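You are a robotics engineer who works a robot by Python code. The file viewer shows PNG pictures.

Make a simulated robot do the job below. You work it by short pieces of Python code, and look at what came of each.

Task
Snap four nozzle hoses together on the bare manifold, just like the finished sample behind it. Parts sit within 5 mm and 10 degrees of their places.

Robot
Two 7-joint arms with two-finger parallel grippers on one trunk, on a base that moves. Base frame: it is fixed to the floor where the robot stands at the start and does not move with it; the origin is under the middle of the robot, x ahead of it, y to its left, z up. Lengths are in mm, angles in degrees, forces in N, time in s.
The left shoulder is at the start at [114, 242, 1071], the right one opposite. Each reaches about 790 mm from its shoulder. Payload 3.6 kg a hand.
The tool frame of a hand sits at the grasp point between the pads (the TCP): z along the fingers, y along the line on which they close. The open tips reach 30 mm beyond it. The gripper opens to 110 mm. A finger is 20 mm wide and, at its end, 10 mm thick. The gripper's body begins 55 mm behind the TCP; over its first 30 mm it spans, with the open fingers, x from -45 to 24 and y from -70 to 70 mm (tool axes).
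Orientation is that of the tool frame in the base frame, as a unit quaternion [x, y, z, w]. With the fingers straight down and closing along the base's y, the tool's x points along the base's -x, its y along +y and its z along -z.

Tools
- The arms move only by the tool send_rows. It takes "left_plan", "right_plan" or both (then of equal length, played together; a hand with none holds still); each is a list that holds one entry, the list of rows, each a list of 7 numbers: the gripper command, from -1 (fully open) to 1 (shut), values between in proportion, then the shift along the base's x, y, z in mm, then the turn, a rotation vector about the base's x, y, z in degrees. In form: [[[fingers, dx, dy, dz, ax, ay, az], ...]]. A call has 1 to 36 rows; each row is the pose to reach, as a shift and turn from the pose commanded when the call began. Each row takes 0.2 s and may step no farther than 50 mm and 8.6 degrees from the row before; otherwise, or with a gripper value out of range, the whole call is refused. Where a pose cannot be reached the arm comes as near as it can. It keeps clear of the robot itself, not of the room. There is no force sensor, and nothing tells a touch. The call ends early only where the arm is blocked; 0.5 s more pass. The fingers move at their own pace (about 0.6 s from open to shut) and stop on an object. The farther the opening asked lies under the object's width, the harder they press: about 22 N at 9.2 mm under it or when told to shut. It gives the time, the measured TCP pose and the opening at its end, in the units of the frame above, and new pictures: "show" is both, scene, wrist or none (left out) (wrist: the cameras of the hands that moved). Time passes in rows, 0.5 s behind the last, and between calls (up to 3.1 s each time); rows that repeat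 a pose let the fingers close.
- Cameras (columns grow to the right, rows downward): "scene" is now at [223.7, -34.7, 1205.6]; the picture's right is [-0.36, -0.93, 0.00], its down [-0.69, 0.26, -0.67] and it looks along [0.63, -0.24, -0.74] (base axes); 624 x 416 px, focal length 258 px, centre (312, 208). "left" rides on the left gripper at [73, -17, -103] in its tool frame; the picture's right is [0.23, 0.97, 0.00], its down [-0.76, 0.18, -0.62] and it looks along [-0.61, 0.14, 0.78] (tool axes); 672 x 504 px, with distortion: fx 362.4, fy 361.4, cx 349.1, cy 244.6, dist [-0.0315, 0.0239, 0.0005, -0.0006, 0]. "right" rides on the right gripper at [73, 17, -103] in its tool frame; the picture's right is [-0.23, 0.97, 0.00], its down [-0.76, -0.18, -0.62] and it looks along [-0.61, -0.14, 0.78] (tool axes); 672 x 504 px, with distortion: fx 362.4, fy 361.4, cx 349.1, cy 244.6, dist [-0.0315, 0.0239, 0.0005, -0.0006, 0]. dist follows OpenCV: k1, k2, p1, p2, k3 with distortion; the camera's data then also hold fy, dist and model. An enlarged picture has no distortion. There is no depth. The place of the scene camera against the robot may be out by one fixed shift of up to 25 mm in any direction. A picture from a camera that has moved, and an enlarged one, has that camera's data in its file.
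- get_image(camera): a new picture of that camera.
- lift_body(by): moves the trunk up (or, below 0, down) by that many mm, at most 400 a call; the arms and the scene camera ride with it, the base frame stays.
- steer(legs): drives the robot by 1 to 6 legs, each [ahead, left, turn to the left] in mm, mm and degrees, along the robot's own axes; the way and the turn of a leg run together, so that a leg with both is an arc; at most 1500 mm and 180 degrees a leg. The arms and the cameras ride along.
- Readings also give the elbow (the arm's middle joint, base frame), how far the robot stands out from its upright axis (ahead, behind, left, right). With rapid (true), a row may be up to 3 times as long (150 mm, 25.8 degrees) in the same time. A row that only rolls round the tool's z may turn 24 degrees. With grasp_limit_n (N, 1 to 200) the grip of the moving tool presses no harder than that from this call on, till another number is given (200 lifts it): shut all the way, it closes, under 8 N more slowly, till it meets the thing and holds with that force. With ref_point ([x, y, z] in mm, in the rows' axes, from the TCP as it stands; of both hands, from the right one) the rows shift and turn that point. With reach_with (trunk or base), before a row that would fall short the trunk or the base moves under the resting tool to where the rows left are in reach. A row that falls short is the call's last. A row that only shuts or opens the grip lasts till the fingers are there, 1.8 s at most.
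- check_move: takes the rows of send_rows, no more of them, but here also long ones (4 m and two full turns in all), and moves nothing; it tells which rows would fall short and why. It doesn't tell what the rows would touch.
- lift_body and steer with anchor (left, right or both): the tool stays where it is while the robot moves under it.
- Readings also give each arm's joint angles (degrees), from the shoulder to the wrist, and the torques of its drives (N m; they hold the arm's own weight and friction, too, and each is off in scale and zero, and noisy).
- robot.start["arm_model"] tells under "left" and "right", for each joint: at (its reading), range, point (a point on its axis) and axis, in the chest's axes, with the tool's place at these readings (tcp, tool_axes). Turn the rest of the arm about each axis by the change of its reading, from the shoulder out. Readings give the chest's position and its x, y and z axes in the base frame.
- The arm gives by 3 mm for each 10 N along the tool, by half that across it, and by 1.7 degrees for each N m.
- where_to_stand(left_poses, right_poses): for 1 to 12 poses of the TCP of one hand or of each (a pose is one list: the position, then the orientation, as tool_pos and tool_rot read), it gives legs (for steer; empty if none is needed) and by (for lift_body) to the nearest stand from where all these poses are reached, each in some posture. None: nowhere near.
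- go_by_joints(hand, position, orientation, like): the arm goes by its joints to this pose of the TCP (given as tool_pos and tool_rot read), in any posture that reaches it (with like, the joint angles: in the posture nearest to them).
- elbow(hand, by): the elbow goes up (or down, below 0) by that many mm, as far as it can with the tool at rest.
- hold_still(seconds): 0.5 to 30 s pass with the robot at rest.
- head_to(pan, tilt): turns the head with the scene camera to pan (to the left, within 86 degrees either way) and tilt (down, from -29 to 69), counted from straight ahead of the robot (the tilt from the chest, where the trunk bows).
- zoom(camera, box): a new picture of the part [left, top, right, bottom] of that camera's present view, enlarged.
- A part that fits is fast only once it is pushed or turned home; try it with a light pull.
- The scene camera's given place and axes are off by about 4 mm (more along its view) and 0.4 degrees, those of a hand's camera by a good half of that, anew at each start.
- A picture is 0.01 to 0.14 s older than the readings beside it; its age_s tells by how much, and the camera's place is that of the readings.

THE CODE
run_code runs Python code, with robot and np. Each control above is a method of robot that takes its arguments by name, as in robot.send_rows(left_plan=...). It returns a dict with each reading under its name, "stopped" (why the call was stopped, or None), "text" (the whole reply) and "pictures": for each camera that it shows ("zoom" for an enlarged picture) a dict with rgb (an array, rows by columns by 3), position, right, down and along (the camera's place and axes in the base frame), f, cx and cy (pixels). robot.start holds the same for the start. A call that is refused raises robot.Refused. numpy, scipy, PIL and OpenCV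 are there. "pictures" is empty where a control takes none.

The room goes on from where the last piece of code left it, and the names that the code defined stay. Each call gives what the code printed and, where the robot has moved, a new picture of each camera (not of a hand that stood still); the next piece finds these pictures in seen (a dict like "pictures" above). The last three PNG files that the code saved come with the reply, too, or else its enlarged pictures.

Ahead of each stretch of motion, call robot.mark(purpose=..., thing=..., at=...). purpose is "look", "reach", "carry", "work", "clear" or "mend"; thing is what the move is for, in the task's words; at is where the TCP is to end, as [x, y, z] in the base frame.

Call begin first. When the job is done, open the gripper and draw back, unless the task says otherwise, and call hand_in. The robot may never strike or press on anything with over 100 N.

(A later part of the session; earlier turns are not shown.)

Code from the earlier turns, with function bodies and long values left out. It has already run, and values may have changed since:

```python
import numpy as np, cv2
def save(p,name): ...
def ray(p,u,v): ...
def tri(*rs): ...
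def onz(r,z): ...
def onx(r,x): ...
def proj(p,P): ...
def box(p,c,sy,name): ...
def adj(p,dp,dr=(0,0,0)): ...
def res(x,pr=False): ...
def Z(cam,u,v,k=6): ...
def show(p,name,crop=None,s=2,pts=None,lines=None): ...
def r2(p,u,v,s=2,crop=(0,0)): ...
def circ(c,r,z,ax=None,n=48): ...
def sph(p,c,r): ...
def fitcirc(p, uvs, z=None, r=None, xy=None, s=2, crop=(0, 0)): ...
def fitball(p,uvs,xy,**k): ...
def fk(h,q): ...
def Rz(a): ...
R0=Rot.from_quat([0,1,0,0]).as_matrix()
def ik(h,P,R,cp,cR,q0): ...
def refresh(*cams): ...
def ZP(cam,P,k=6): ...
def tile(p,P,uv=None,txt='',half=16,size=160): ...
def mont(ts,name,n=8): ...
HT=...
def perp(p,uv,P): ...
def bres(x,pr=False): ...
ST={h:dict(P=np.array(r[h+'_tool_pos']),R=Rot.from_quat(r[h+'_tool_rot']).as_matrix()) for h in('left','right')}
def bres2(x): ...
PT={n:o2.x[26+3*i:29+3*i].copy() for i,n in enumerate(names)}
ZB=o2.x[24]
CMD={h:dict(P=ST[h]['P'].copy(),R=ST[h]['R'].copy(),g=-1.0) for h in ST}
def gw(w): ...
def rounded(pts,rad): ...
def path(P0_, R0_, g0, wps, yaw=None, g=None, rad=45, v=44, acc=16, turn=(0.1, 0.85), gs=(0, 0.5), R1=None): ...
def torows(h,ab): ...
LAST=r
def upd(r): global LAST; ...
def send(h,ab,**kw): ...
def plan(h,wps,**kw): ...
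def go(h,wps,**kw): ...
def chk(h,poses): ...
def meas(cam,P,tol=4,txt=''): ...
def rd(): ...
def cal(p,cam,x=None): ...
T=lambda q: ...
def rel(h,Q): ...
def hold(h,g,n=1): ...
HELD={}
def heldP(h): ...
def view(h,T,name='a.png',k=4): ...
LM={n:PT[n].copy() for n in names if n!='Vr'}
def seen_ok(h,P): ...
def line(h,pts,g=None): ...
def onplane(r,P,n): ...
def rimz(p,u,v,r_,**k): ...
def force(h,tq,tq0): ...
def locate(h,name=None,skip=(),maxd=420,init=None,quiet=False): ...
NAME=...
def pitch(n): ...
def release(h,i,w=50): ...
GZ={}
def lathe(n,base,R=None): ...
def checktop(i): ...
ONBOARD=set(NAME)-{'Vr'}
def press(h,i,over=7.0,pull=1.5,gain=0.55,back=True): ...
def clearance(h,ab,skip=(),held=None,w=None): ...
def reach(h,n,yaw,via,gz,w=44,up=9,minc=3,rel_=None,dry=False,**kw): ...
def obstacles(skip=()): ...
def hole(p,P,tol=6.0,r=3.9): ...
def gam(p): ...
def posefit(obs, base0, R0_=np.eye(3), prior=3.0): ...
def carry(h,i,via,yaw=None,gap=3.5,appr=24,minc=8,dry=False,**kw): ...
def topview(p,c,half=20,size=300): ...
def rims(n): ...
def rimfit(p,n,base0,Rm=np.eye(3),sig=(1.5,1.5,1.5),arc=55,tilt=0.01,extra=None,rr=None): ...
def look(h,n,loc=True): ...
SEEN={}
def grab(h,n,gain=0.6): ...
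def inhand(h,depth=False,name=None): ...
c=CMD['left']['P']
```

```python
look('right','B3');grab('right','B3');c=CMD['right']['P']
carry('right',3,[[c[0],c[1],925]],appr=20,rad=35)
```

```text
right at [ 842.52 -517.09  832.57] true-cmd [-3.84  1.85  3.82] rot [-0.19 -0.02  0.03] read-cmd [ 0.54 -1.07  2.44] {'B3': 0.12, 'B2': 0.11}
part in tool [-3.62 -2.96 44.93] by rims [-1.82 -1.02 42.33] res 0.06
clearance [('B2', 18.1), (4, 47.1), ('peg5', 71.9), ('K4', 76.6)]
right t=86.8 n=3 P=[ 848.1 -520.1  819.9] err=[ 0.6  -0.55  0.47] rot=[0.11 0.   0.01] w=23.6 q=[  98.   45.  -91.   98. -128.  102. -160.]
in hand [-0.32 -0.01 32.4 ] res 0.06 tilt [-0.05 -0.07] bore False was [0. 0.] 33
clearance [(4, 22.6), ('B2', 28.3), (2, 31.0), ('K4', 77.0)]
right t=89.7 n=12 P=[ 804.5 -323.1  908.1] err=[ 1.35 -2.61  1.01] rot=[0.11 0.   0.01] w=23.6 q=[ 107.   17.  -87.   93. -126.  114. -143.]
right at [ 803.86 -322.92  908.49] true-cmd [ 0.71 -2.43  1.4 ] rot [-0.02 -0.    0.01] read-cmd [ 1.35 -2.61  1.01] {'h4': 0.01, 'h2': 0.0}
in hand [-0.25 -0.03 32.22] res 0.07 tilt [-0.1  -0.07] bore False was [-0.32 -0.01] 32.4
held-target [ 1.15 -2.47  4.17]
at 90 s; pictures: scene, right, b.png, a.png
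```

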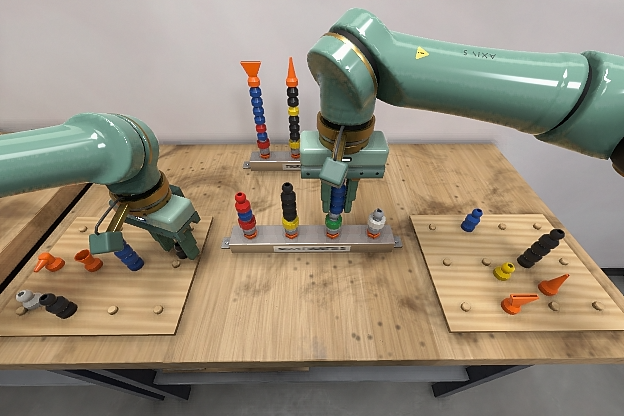

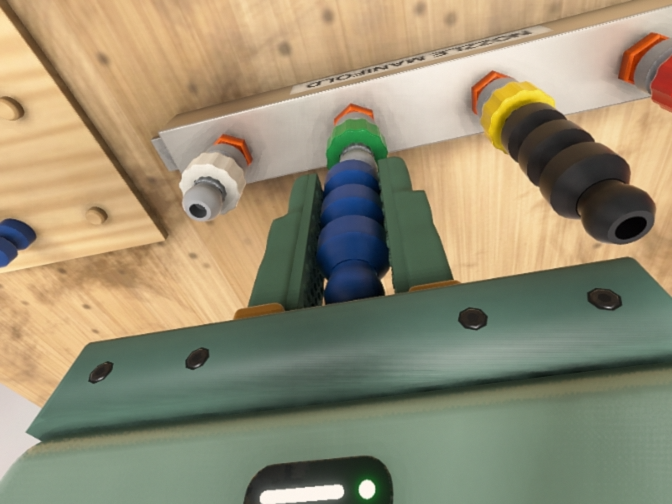

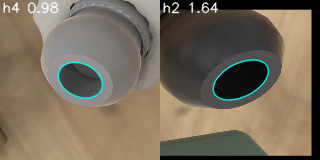

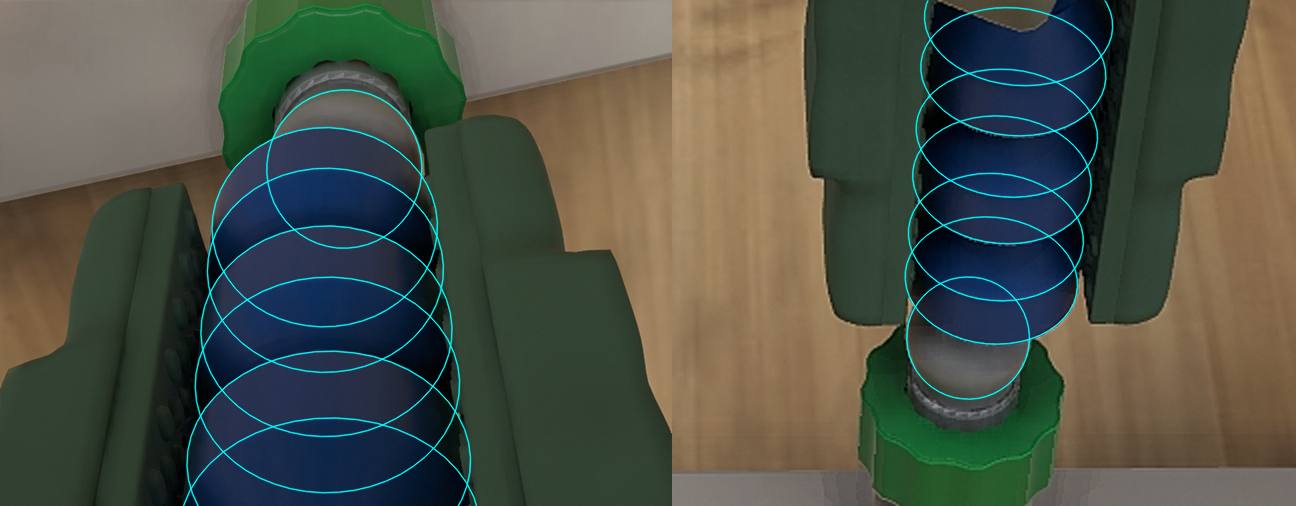

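```python
press('right',3,over=6.5,pull=1.2,gain=0.7)
```

```text
right t=91.8 n=9 P=[ 803.2 -320.8  893.5] err=[ 0.85 -2.04 -0.02] rot=[0.11 0.   0.01] w=23.6 q=[ 105.   16.  -86.   93. -128.  114. -142.]
right at [ 802.8  -320.69  893.93] true-cmd [ 0.45 -1.92  0.41] rot [-0. -0.  0.] read-cmd [ 0.85 -2.04 -0.02] {'h4': 0.0}
in hand [-0.13 -0.01 32.06] res 0.08 tilt [-0.03 -0.01] bore False was [-0.25 -0.03] 32.22
held-target [ -0.04  -0.21 -10.22]
at 92 s; pictures: scene, right, b.png, a.png
```

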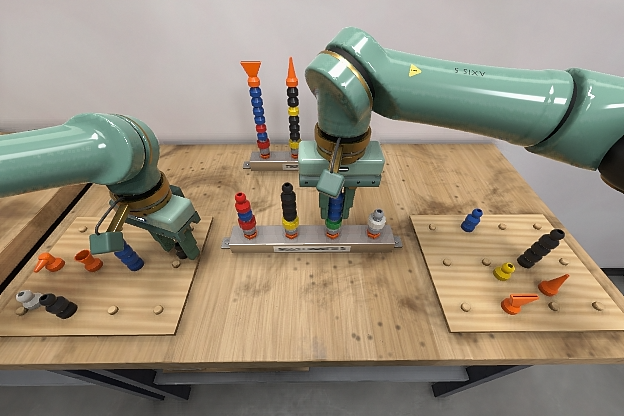

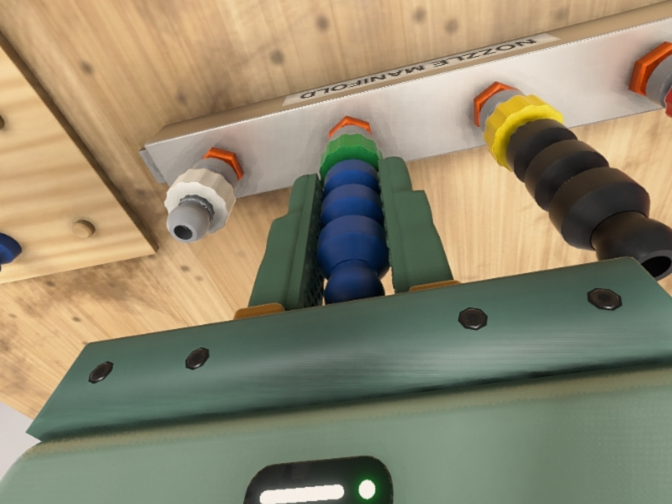

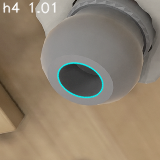

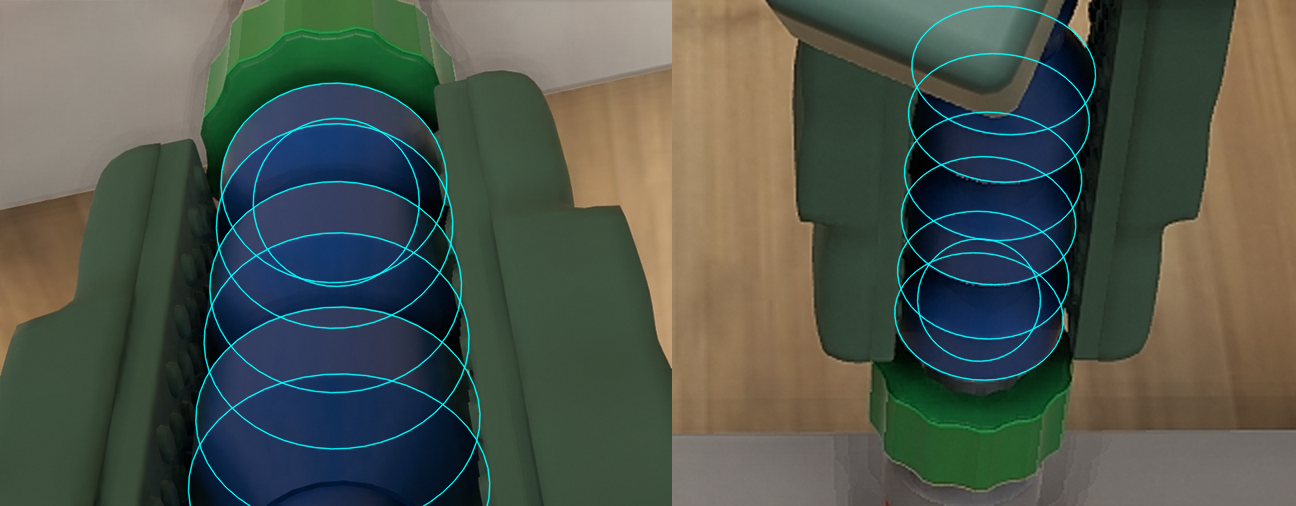

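```python
release('right',3,w=46)
c=CMD['right']['P']
via=[[c[0],c[1],992]]
reach('right','K4',-14,via,47,w=46,zt=945,dry=True,minc=6)
reach('right','K4',-14,via,47,w=46,zt=945,minc=6)
refresh('scene');mont([checktop(3),checktop(4)],'c.png')
```

```text
right t=92.4 n=1 P=[ 802.6 -320.6  895.4] err=[ 0.25 -1.84  1.88] rot=[0.11 0.   0.01] w=46.5 q=[ 105.   16.  -86.   93. -128.  114. -142.]
clearance [(3, 10.3), ('K4', 11.4), (2, 19.8), ('Y', 22.2)]
every row is in reach
clearance [(3, 10.3), ('K4', 11.4), (2, 19.8), ('Y', 22.2)]
right t=96.1 n=16 P=[ 776.3 -663.   843.5] err=[-0.25  0.59  0.74] rot=[-0.    0.   -0.14] w=46.5 q=[ 100.   73.  -91.  113. -126.  102. -155.]
right at [ 774.7  -664.15  843.16] true-cmd [-1.85 -0.56  0.4 ] rot [-0.01  0.    0.01] read-cmd [-0.25  0.59  0.74] {'Y': 0.02}
part in tool [-1.9   0.03 55.5 ] by rims [-2.61  0.04 55.57] res 0.06
top 3 seen-expected [ 0.06 -0.04  0.  ] 1.1
top 4 seen-expected [ 0.13 -0.06  0.  ] 1.07
at 96 s; pictures: scene, right, b.png, a.png, c.png
```

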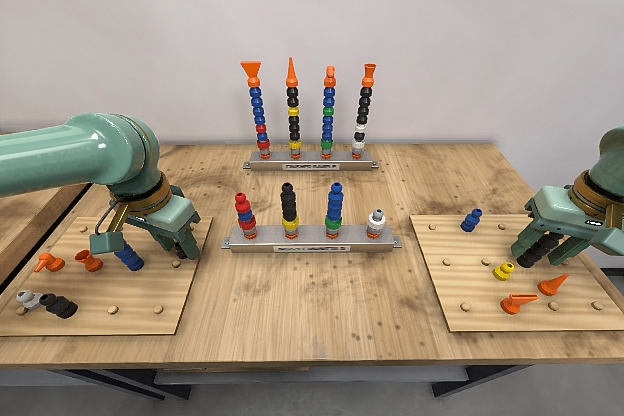

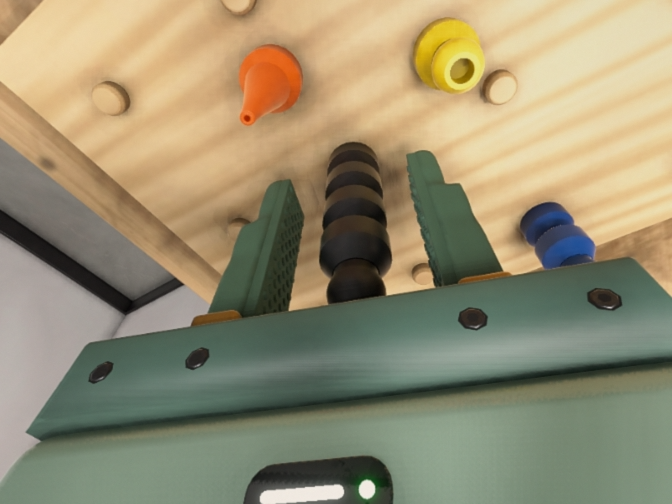

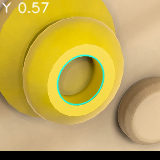

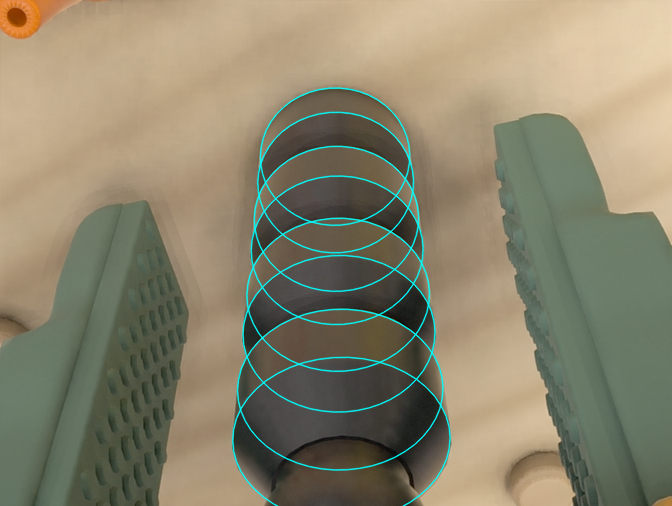

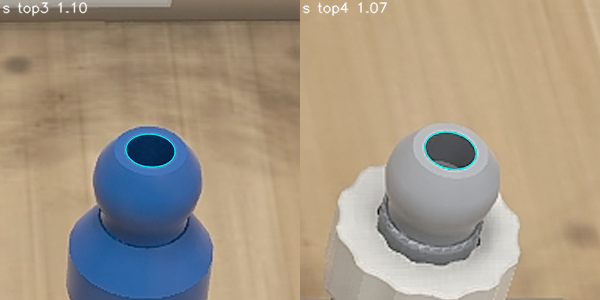

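```python
look('left','K1');SEEN['left']=(SEEN['left']+np.array([*PT['K1'][:2],ZB]))/2
grab('left','K1');c=CMD['left']['P']
via=[[c[0],c[1],895],[748,-200,925],[755,-385,932]]
carry('left',4,via,dry=True,appr=26);carry('left',4,via,appr=26)
```

```text
left at [757.59 -50.99 826.9 ] true-cmd [-0.25  0.71  0.64] rot [ 0. -0. -0.] read-cmd [-0.24  0.21 -0.26] {'K1': 0.01}
part in tool [-0.29 -1.18 39.24] by rims [ 0.01 -1.19 37.91] res 0.04
clearance [('B4', 15.7), ('peg3', 17.0), (1, 26.8), ('peg0', 53.0)]
left t=97.4 n=3 P=[758.7 -52.2 818. ] err=[ 0.98  0.21 -0.88] rot=[-0.1   0.13 -0.21] w=21.6 q=[  99.   53.  -94.  113.  114. -100.   72.]
in hand [-0.53 -0.   31.31] res 0.05 tilt [0. 0.] bore True was [0. 0.] 31.2
clearance [(1, 15.7), ('B4', 15.7), (2, 17.8), (3, 20.6)]
every row is in reach
clearance [(1, 15.7), ('B4', 15.7), (2, 17.8), (3, 20.6)]
left t=100.7 n=15 P=[ 809.5 -393.7  906.4] err=[0.37 1.31 1.11] rot=[-0.1   0.13  0.02] w=21.6 q=[ 112.   -9.  -94.   66.  132. -107.   89.]
left at [ 808.42 -394.73  905.86] true-cmd [-0.72  0.28  0.57] rot [-0.01 -0.    0.01] read-cmd [0.37 1.31 1.11] {'h3': 0.01}
in hand [-0.76  0.01 31.63] res 0.04 tilt [0. 0.] bore True was [-0.53 -0.  ] 31.31
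held-target [1.01 0.23 2.16]
at 101 s; pictures: scene, left, b.png, a.png
```

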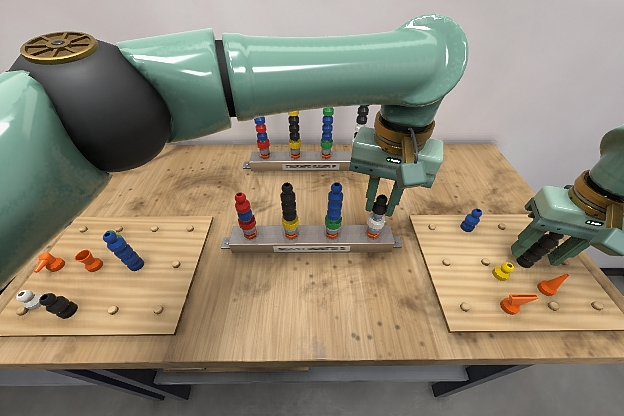

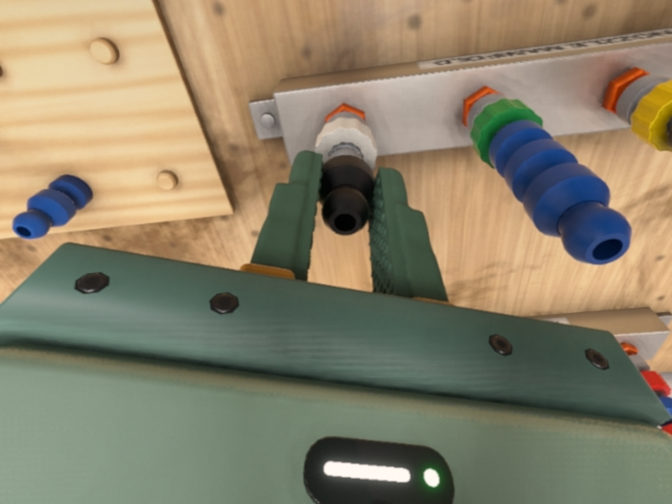

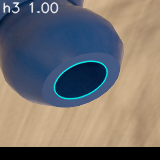

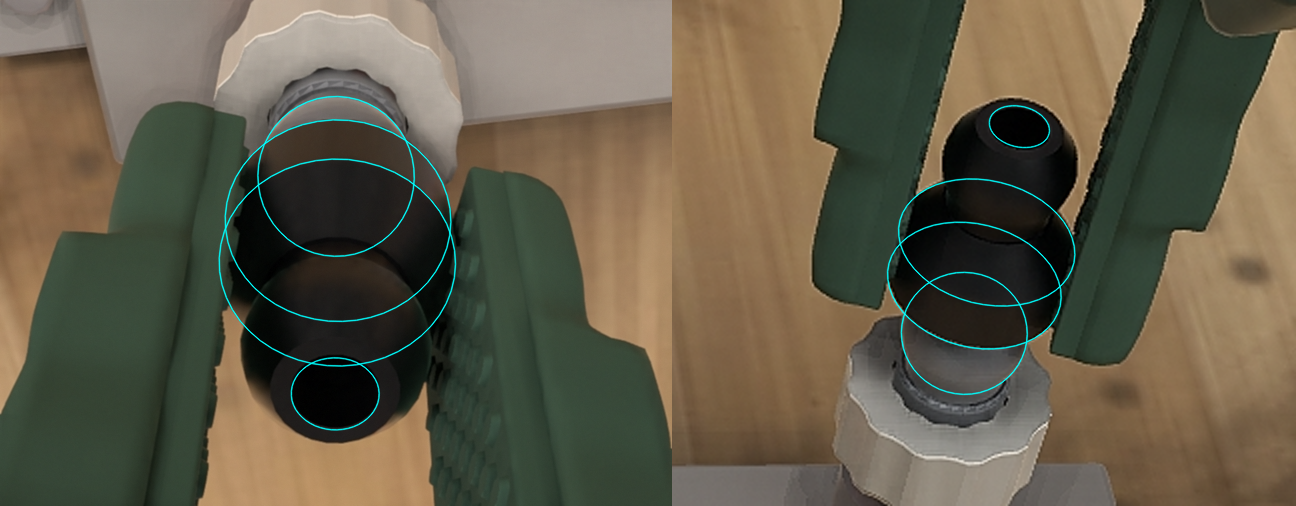

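```python
press('left',4,over=6.5,pull=1.0,gain=0.6);print(LAST['left_elbow'])
```

```text
left t=102.9 n=9 P=[ 809.1 -394.9  892.6] err=[ 0.57  0.25 -0.94] rot=[-0.08  0.24  0.02] w=21.6 q=[ 110.   -9.  -94.   66.  130. -106.   89.]
left at [ 807.62 -395.21  893.06] true-cmd [-0.91 -0.06 -0.48] rot [ 0.  0. -0.] read-cmd [ 0.57  0.25 -0.94] {'h3': 0.0}
in hand [-0.79  0.01 31.74] res 0.04 tilt [0. 0.] bore True was [-0.76  0.01] 31.63
held-target [  0.23  -0.25 -10.76]
[687.5, -132.4, 1093.2]
at 103 s; pictures: scene, left, b.png, a.png
```

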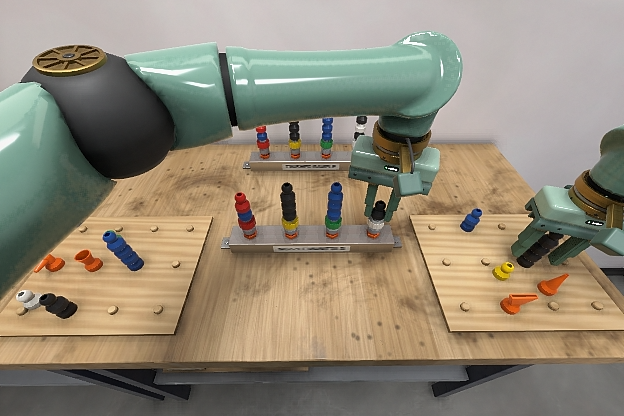

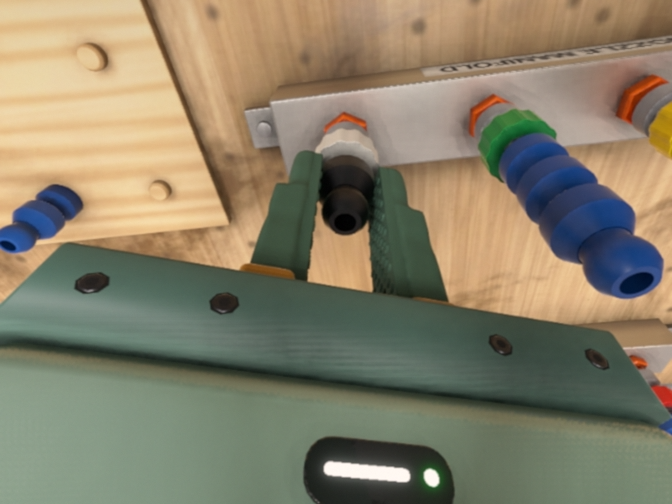

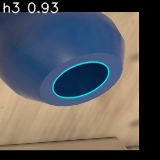

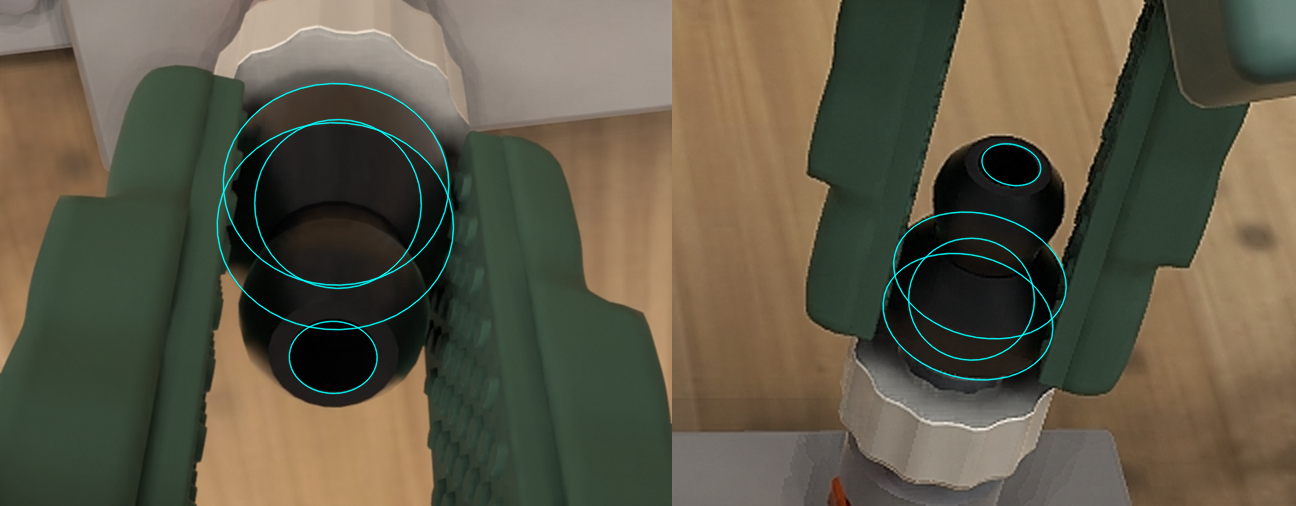

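```python
release('left',4,w=44)
c=CMD['left']['P']
via=[[c[0],c[1],945],[740,-345,945]]
reach('left','W',-26,via,31.3,w=42,zt=915,dry=True,minc=6)
reach('left','W',-26,via,31.3,w=42,zt=915,minc=6)
refresh('scene');mont([checktop(3),checktop(4)],'c.png')
```

```text
left t=103.5 n=1 P=[ 808.  -394.6  894.1] err=[-0.53  0.55  0.56] rot=[-0.08  0.24  0.02] w=43.7 q=[ 110.   -9.  -94.   66.  130. -106.   88.]
clearance [('W', 9.0), (4, 9.9), ('K2', 9.9), ('N9', 12.4)]
every row is in reach
clearance [('W', 9.0), (4, 9.9), ('K2', 9.9), ('N9', 12.4)]
left t=108.0 n=20 P=[653.3 148.  826.5] err=[-1.52  0.69  0.14] rot=[ 0.    0.   -0.24] w=42.8 q=[100.  92. -95. 119. 114. -97.  28.]
left at [653.91 147.41 827.23] true-cmd [-0.91  0.09  0.87] rot [0. 0. 0.] read-cmd [-1.52  0.69  0.14] {}
part in tool [-0.81 -0.27 39.57] by rims [-1.04 -0.33 39.51] res 0.03
top 3 seen-expected [ 0.02 -0.07  0.  ] 1.11
top 4 seen-expected [ 0.09 -0.08  0.  ] 1.45
at 108 s; pictures: scene, left, a.png, c.png
```

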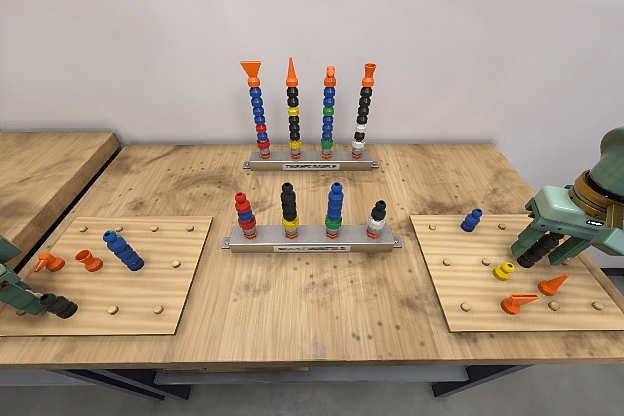

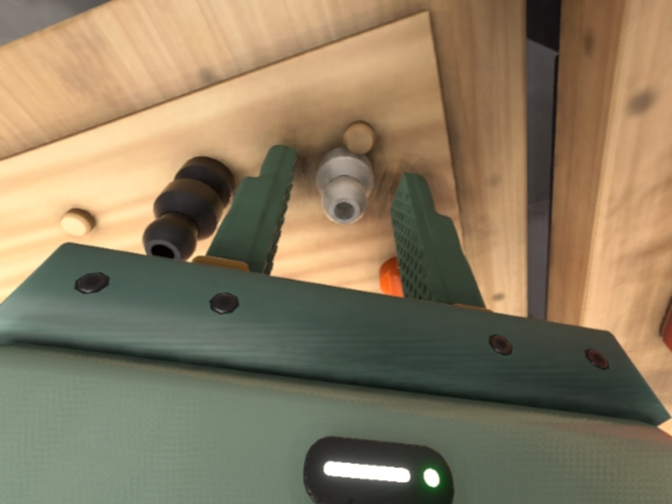

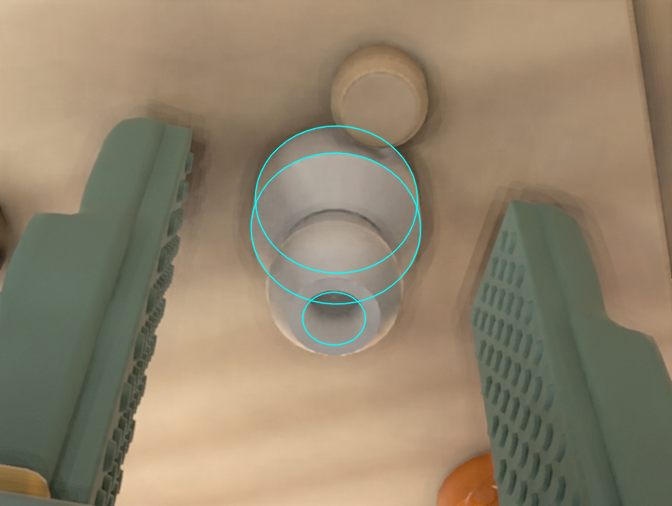

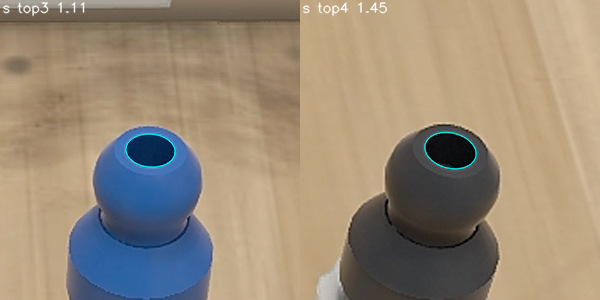

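```python
grab('left','W');c=CMD['left']['P']
via=[[c[0],c[1],925],[745,-370,952]]
carry('left',4,via,dry=True,appr=26);carry('left',4,via,appr=26)
```

```text
clearance [('K2', 9.7), ('N9', 11.7), ('peg2', 13.6), ('Nl', 55.7)]
left t=109.4 n=3 P=[654.  146.5 819.4] err=[-1.3  -0.36  1.26] rot=[ 0.    0.   -0.24] w=21.2 q=[ 99.  91. -96. 119. 113. -95.  27.]
in hand [-0.93 -0.06 31.38] res 0.03 tilt [0. 0.] bore False was [0. 0.] 31.3
clearance [('N9', 12.1), ('K2', 19.7), (3, 30.2), ('B4', 34.2)]
every row is in reach
clearance [('N9', 12.1), ('K2', 19.7), (3, 30.2), ('B4', 34.2)]
left t=113.8 n=20 P=[ 808.9 -394.8  925.6] err=[ 0.07 -0.1   0.24] rot=[ 0.    0.   -0.24] w=21.2 q=[ 112.   -9.  -91.   66.  133. -111.   81.]
left at [ 807.91 -394.6   926.04] true-cmd [-0.92  0.11  0.68] rot [-0.   -0.    0.01] read-cmd [ 0.07 -0.1   0.24] {'h3': 0.01}
in hand [-0.92 -0.1  31.22] res 0.09 tilt [0. 0.] bore True was [-0.93 -0.06] 31.38
held-target [0.55 0.07 2.74]
at 114 s; pictures: scene, left, b.png, a.png
```

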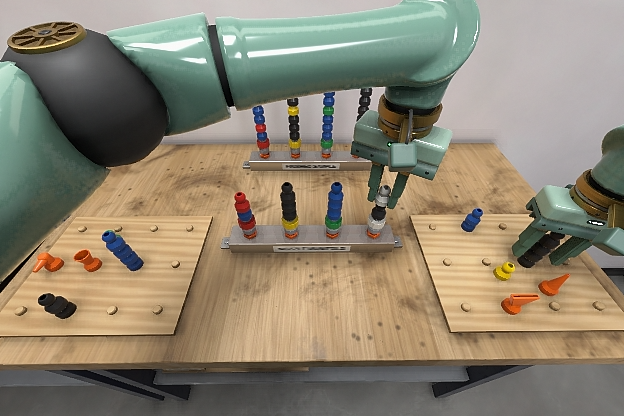

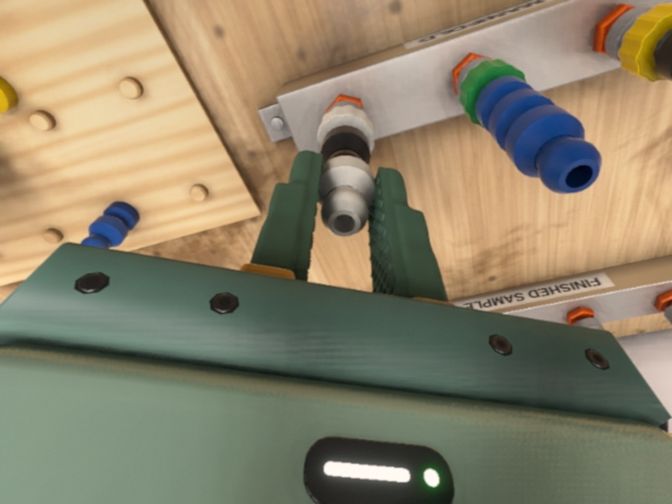

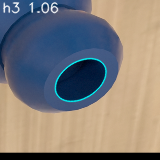

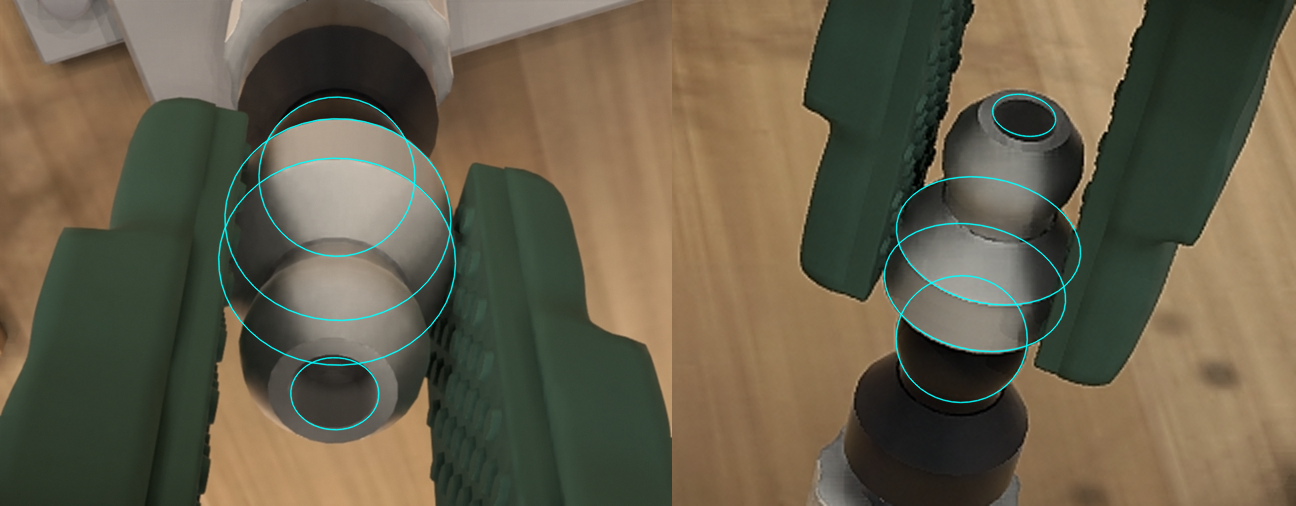

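```python
press('left',4,over=6.5,pull=1.2,gain=0.6)
```

```text
left t=115.7 n=9 P=[ 807.7 -394.4  913.3] err=[-0.8   0.34  0.07] rot=[-0.14 -0.09 -0.24] w=21.2 q=[ 111.   -8.  -91.   67.  131. -110.   81.]
left at [ 807.4  -394.78  912.66] true-cmd [-1.11 -0.03 -0.57] rot [-0.  0. -0.] read-cmd [-0.8   0.34  0.07] {'h3': 0.0}
in hand [-0.77 -0.12 30.92] res 0.1 tilt [0. 0.] bore True was [-0.92 -0.1 ] 31.22
held-target [ -0.11  -0.05 -10.34]
at 116 s; pictures: scene, left, b.png, a.png
```

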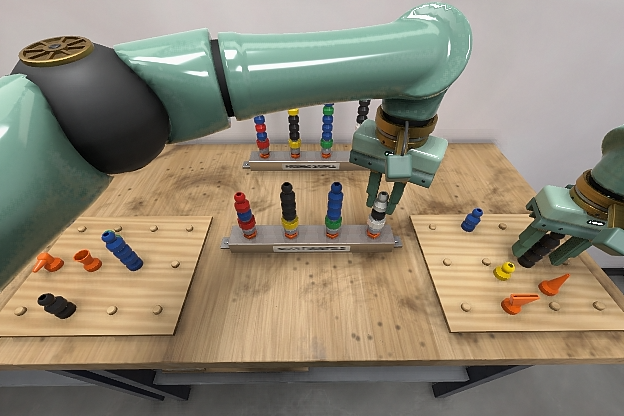

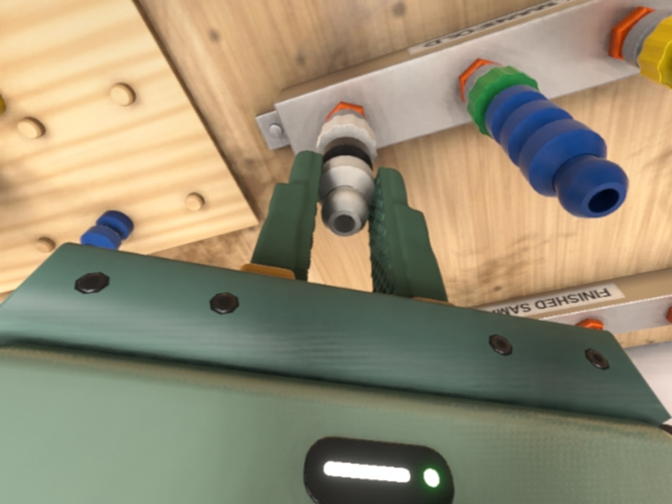

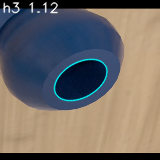

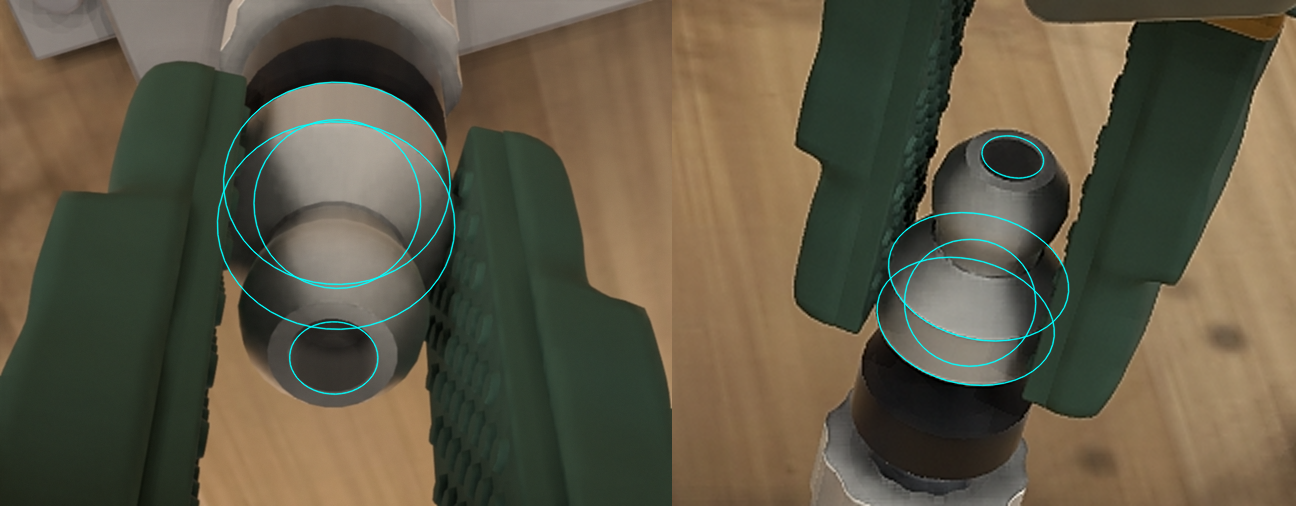

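```python
release('left',4,w=44)
c=CMD['left']['P']
via=[[c[0],c[1],985],[780,-130,985]]
reach('left','G',4,via,31.3,w=42,zt=925,dry=True,minc=6)
reach('left','G',4,via,31.3,w=42,zt=925,minc=6)
refresh('scene');mont([checktop(3),checktop(4)],'c.png')
```

```text
left t=116.5 n=1 P=[ 809.  -395.1  914.1] err=[ 0.5  -0.36  0.87] rot=[ 0.    0.   -0.24] w=43.9 q=[ 111.   -8.  -91.   67.  132. -110.   81.]
clearance [('G', 9.0), (4, 9.9), ('peg1', 16.3), ('B4', 17.5)]
every row is in reach
clearance [('G', 9.0), (4, 9.9), ('peg1', 16.3), ('B4', 17.5)]
left t=120.5 n=19 P=[774.3  85.4 827.1] err=[-0.18  0.29  0.74] rot=[-0.13  0.34  0.01] w=42.3 q=[  98.   66.  -91.  101.  117. -100.   66.]
left at [774.03  83.99 827.25] true-cmd [-0.45 -1.11  0.89] rot [-0.  0.  0.] read-cmd [-0.18  0.29  0.74] {'G': 0.01}
part in tool [-0.19  0.6  39.59] by rims [-0.1   0.56 38.58] res 0.04
top 3 seen-expected [-0.01 -0.05  0.  ] 1.1
top 4 seen-expected [ 0.01 -0.04  0.  ] 1.0
at 121 s; pictures: scene, left, b.png, a.png, c.png
```

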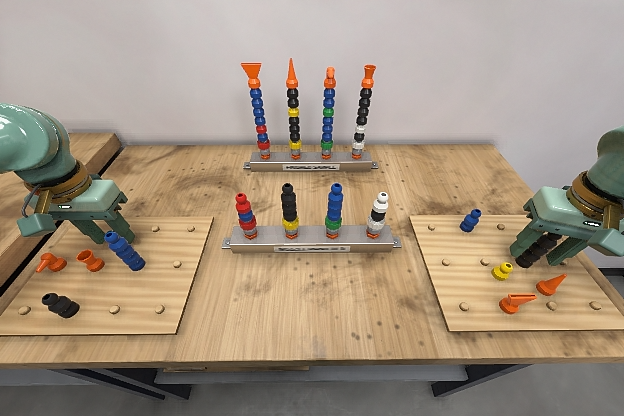

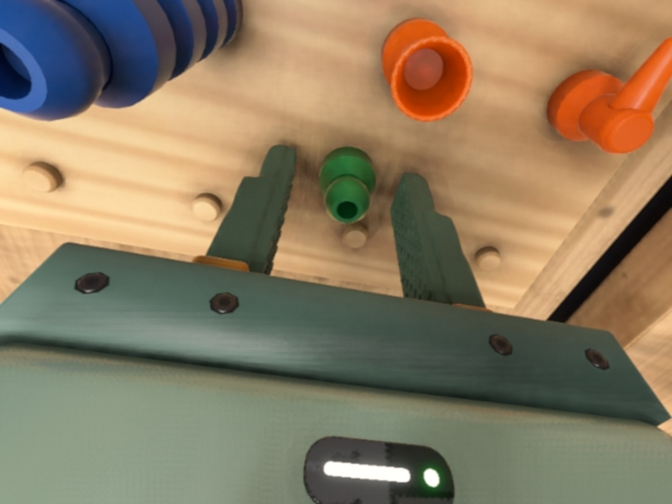

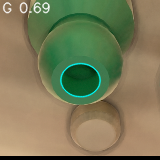

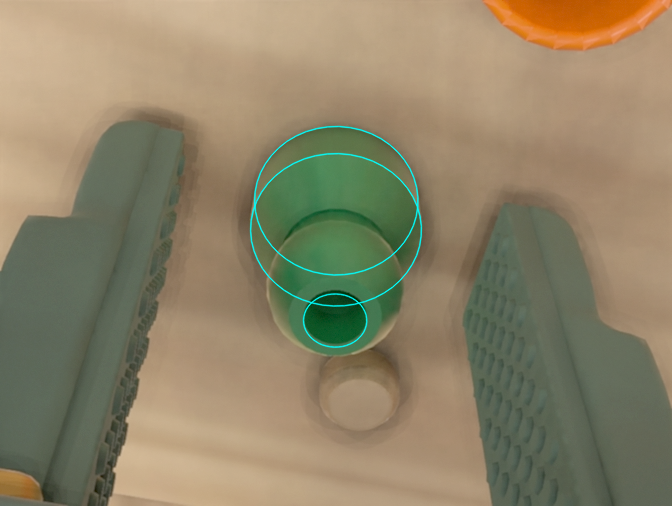

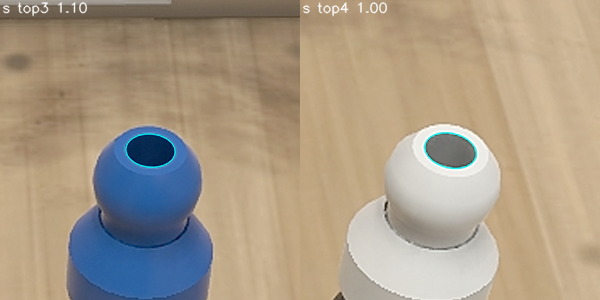

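```python
ims=[]
for n in('Nl','N9'):
    b0=np.array([*PT[n][:2],ZB]);p=ZP('left',b0+[0,0,18],3);b,tl,e=rimfit(p,n,b0,sig=(2,2,0.3),arc=40);print(n,b,e);ims.append(show(p,None,s=1,lines=lathe(n,b)))
    if n=='N9':PN9=p
mont(ims,'c.png')
SEEN['left']=(SEEN['left']+np.array([*PT['G'][:2],ZB]))/2
grab('left','G');c=CMD['left']['P']
via=[[c[0],c[1],945],[795,-170,990]]
carry('left',3,via,dry=True,appr=24);carry('left',3,via,appr=24)
```

```text
Nl [722.9   94.03 787.66] 0.034229325377282585
N9 [719.29 162.7  786.11] 0.197467750228648
clearance [('peg1', 15.8), ('B4', 17.0), ('Nl', 27.9), ('peg0', 28.1)]
left t=122.0 n=3 P=[774.7  85.8 819.2] err=[0.16 0.34 0.63] rot=[-0.01  0.34  0.01] w=22.9 q=[ 97.  66. -91. 100. 116. -99.  65.]
in hand [-0.25  0.08 31.01] res 0.06 tilt [0. 0.] bore True was [0. 0.] 31.3
clearance [('B4', 17.0), ('Nl', 25.7), (2, 27.9), (1, 43.5)]
every row is in reach
clearance [('B4', 17.0), ('Nl', 25.7), (2, 27.9), (1, 43.5)]
left t=125.8 n=17 P=[ 805.3 -321.1  965. ] err=[ 1.07 -0.53 -0.  ] rot=[0.   0.   0.01] w=22.9 q=[ 120.    5.  -95.   80.  140. -108.  109.]
left at [ 804.4  -321.3   964.01] true-cmd [ 0.17 -0.73 -0.99] rot [0.01 0.01 0.01] read-cmd [ 1.07 -0.53 -0.  ] {'h1': 0.03, 'h2': 0.05, 'h4': 0.02}
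in hand [-0.29  0.   30.97] res 0.04 tilt [0. 0.] bore True was [-0.25  0.08] 31.01
held-target [ 1.71 -0.8   0.95]
at 126 s; pictures: scene, left, c.png, b.png, a.png
```

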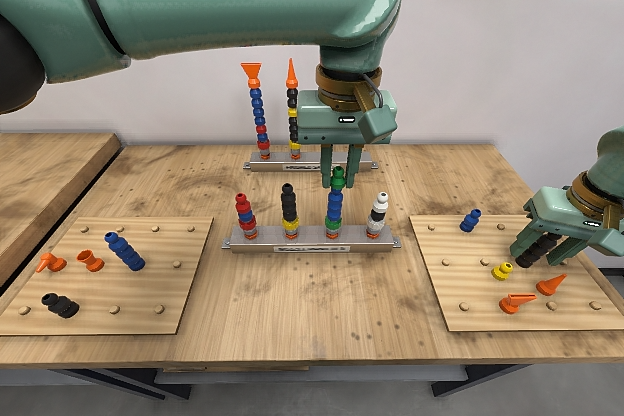

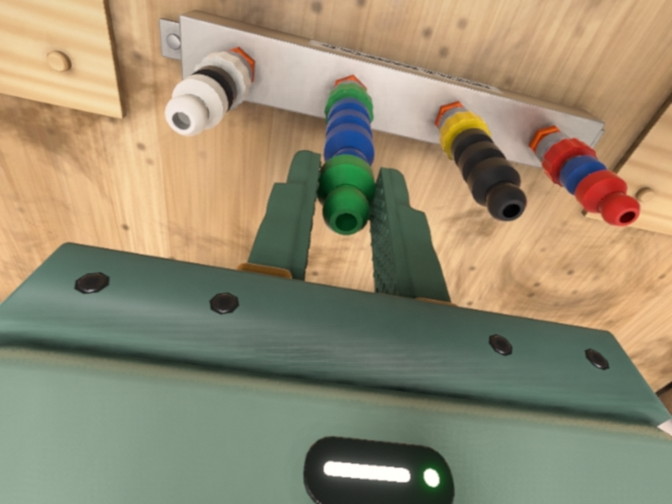

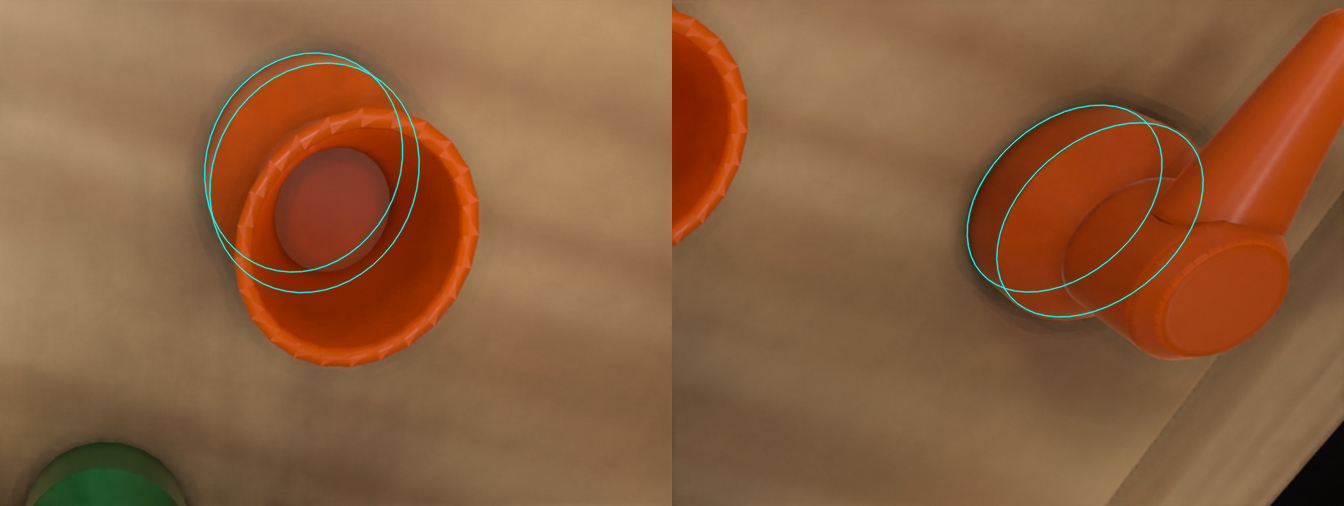

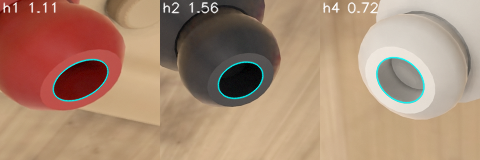

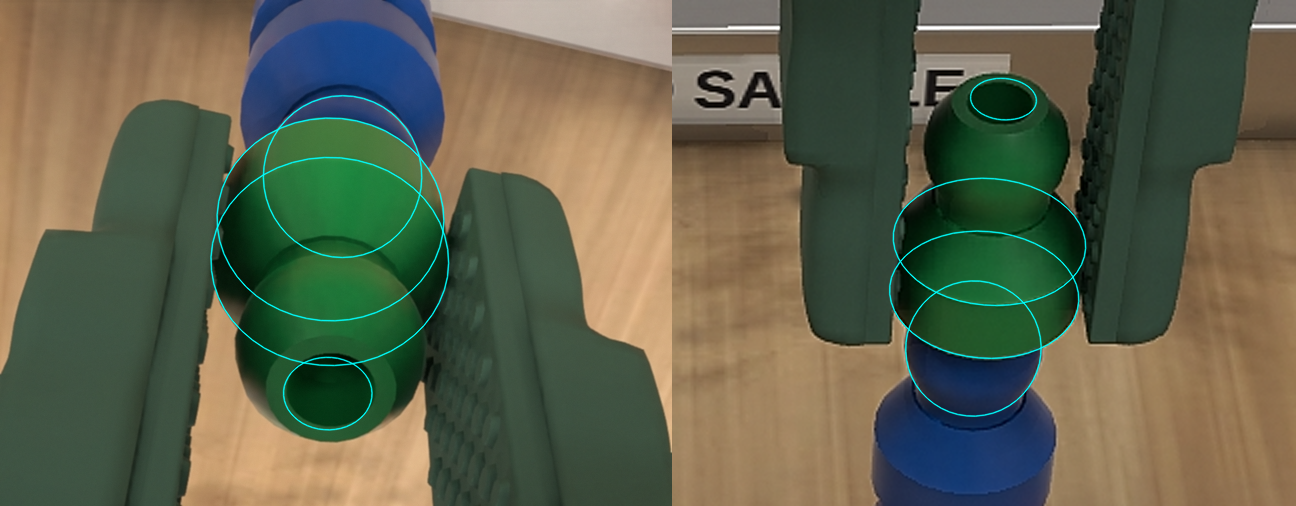

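```python
PT['Nl'][:2]=[722.9,94.2]
press('left',3,over=6.0,pull=0.6,gain=0.6)
```

```text
left t=127.7 n=9 P=[ 804.4 -319.9  952.3] err=[ 1.2   0.19 -1.75] rot=[-0.01  0.34 -0.1 ] w=22.9 q=[ 119.    5.  -95.   81.  138. -107.  109.]
left at [ 802.89 -320.25  952.38] true-cmd [-0.31 -0.16 -1.67] rot [ 0.01  0.01 -0.02] read-cmd [ 1.2   0.19 -1.75] {'h1': 0.03, 'h2': 0.05, 'h4': 0.02}
in hand [-0.24 -0.03 30.86] res 0.09 tilt [0. 0.] bore True was [-0.29  0.  ] 30.97
held-target [  0.15   0.21 -10.58]
at 128 s; pictures: scene, left, b.png, a.png
```

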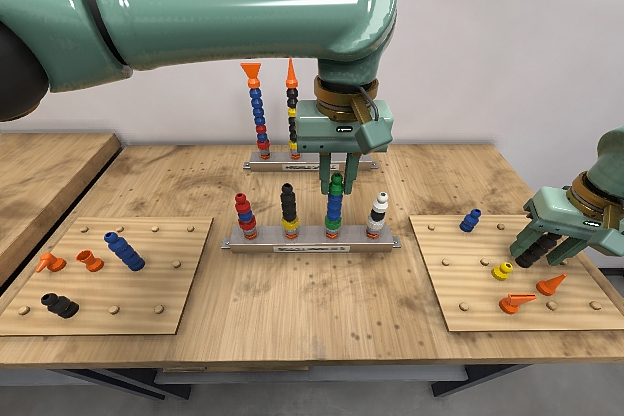

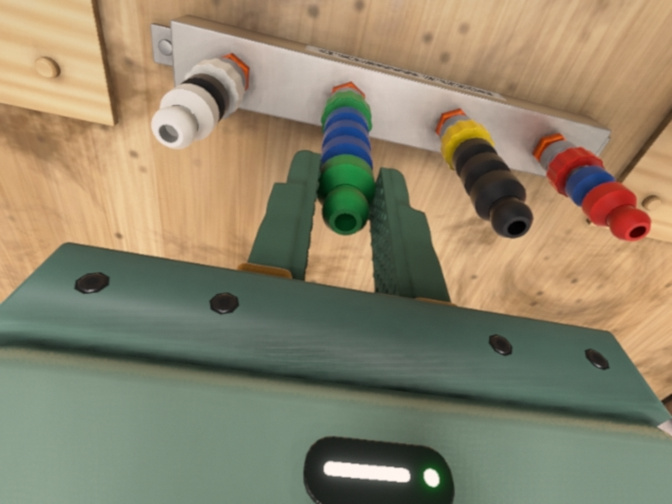

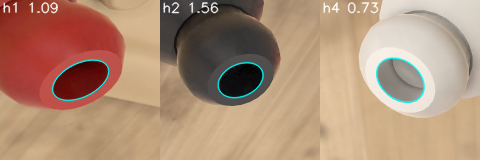

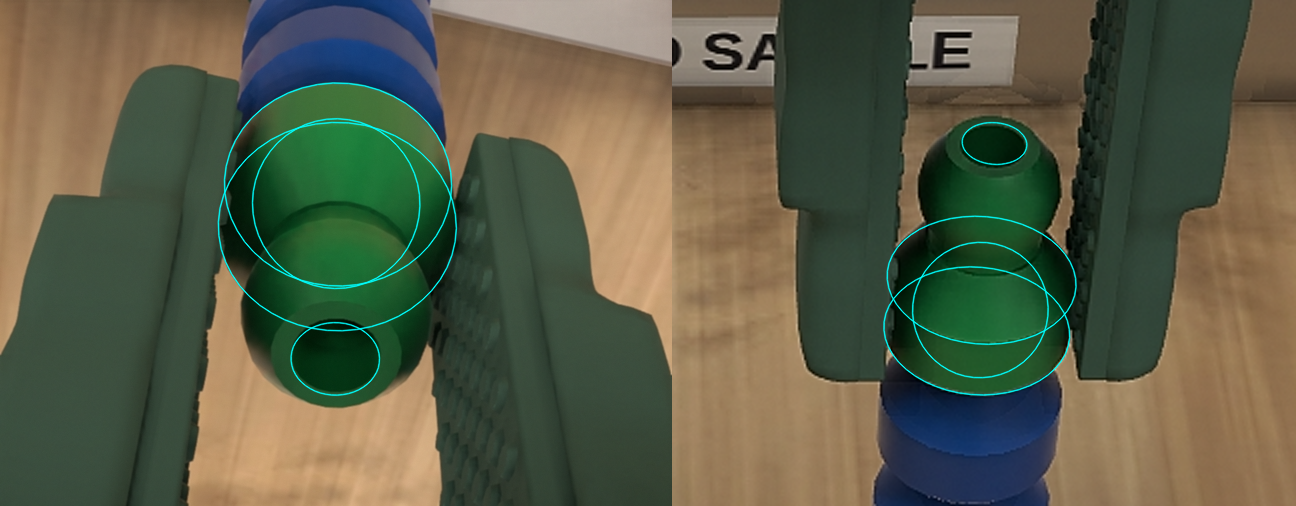

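```python
release('left',3,w=44)
c=CMD['left']['P']
reach('left','B4',4,[[c[0],c[1],1008],[770,-160,990]],47,w=46,zt=945,minc=6)
refresh('scene');mont([checktop(3),checktop(4)],'c.png')
look('right','K4');grab('right','K4');c=CMD['right']['P']
via=[[c[0],c[1],905],[803,-470,988]]
carry('right',4,via,dry=True,appr=24);carry('right',4,via,appr=24)
```

```text
left t=128.5 n=1 P=[ 804.  -319.6  954.1] err=[0.8  0.49 0.05] rot=[ 0.01 -0.23 -0.1 ] w=43.9 q=[ 119.    6.  -95.   81.  138. -107.  109.]
clearance [(3, 9.9), ('B4', 11.0), ('Nl', 24.1), (2, 32.9)]
left t=131.8 n=15 P=[730.   24.1 843.6] err=[0.78 1.46 1.54] rot=[-0.11 -0.   -0.1 ] w=46.0 q=[ 105.   68.  -96.  118.  118. -102.   82.]
left at [729.46  23.12 843.63] true-cmd [0.24 0.48 1.57] rot [0. 0. 0.] read-cmd [0.78 1.46 1.54] {}
part in tool [ 0.61 -0.94 55.97] by rims [ 0.39 -1.24 55.51] res 0.08
top 3 seen-expected [-0.04 -0.01  0.  ] 1.17
top 4 seen-expected [ 0.02 -0.    0.  ] 1.0
right at [ 774.46 -664.33  843.11] true-cmd [-2.09 -0.74  0.35] rot [0.   0.   0.01] read-cmd [-0.85 -2.51  0.24] {'Y': 0.02}
part in tool [-2.09  0.25 55.45] by rims [-2.77  0.28 55.45] res 0.07
clearance [('Y', 21.3), ('Np', 22.8), ('peg5', 31.9), ('B2', 52.9)]
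right t=133.2 n=3 P=[ 778.7 -666.1  836.3] err=[ 0.5  -2.28  1.99] rot=[-0.1   0.13 -0.14] w=23.0 q=[ 101.   73.  -92.  112. -125.  101. -154.]
in hand [-0.66 -0.15 48.13] res 0.06 tilt [-0.11 -0.15] bore False was [0. 0.] 47
clearance [('Np', 23.5), ('Y', 27.3), (3, 36.8), ('B2', 55.0)]
every row is in reach
clearance [('Np', 23.5), ('Y', 27.3), (3, 36.8), ('B2', 55.0)]
right t=136.2 n=13 P=[ 807.5 -395.1  962.3] err=[-0.55 -0.24 -0.51] rot=[-0.1   0.13 -0.14] w=23.0 q=[ 112.   28.  -83.   99. -125.  122. -134.]
right at [ 806.79 -394.81  962.67] true-cmd [-1.26  0.05 -0.14] rot [ 0.11  0.22 -0.22] read-cmd [-0.55 -0.24 -0.51] {'B2': 0.05, 'Y': 0.03, 'h3': 0.03}
in hand [-0.76 -0.17 48.24] res 0.07 tilt [-0.14 -0.14] bore False was [-0.66 -0.15] 48.13
held-target [-0.85  0.09  2.35]
at 136 s; pictures: scene, right, left, c.png, b.png, a.png
```

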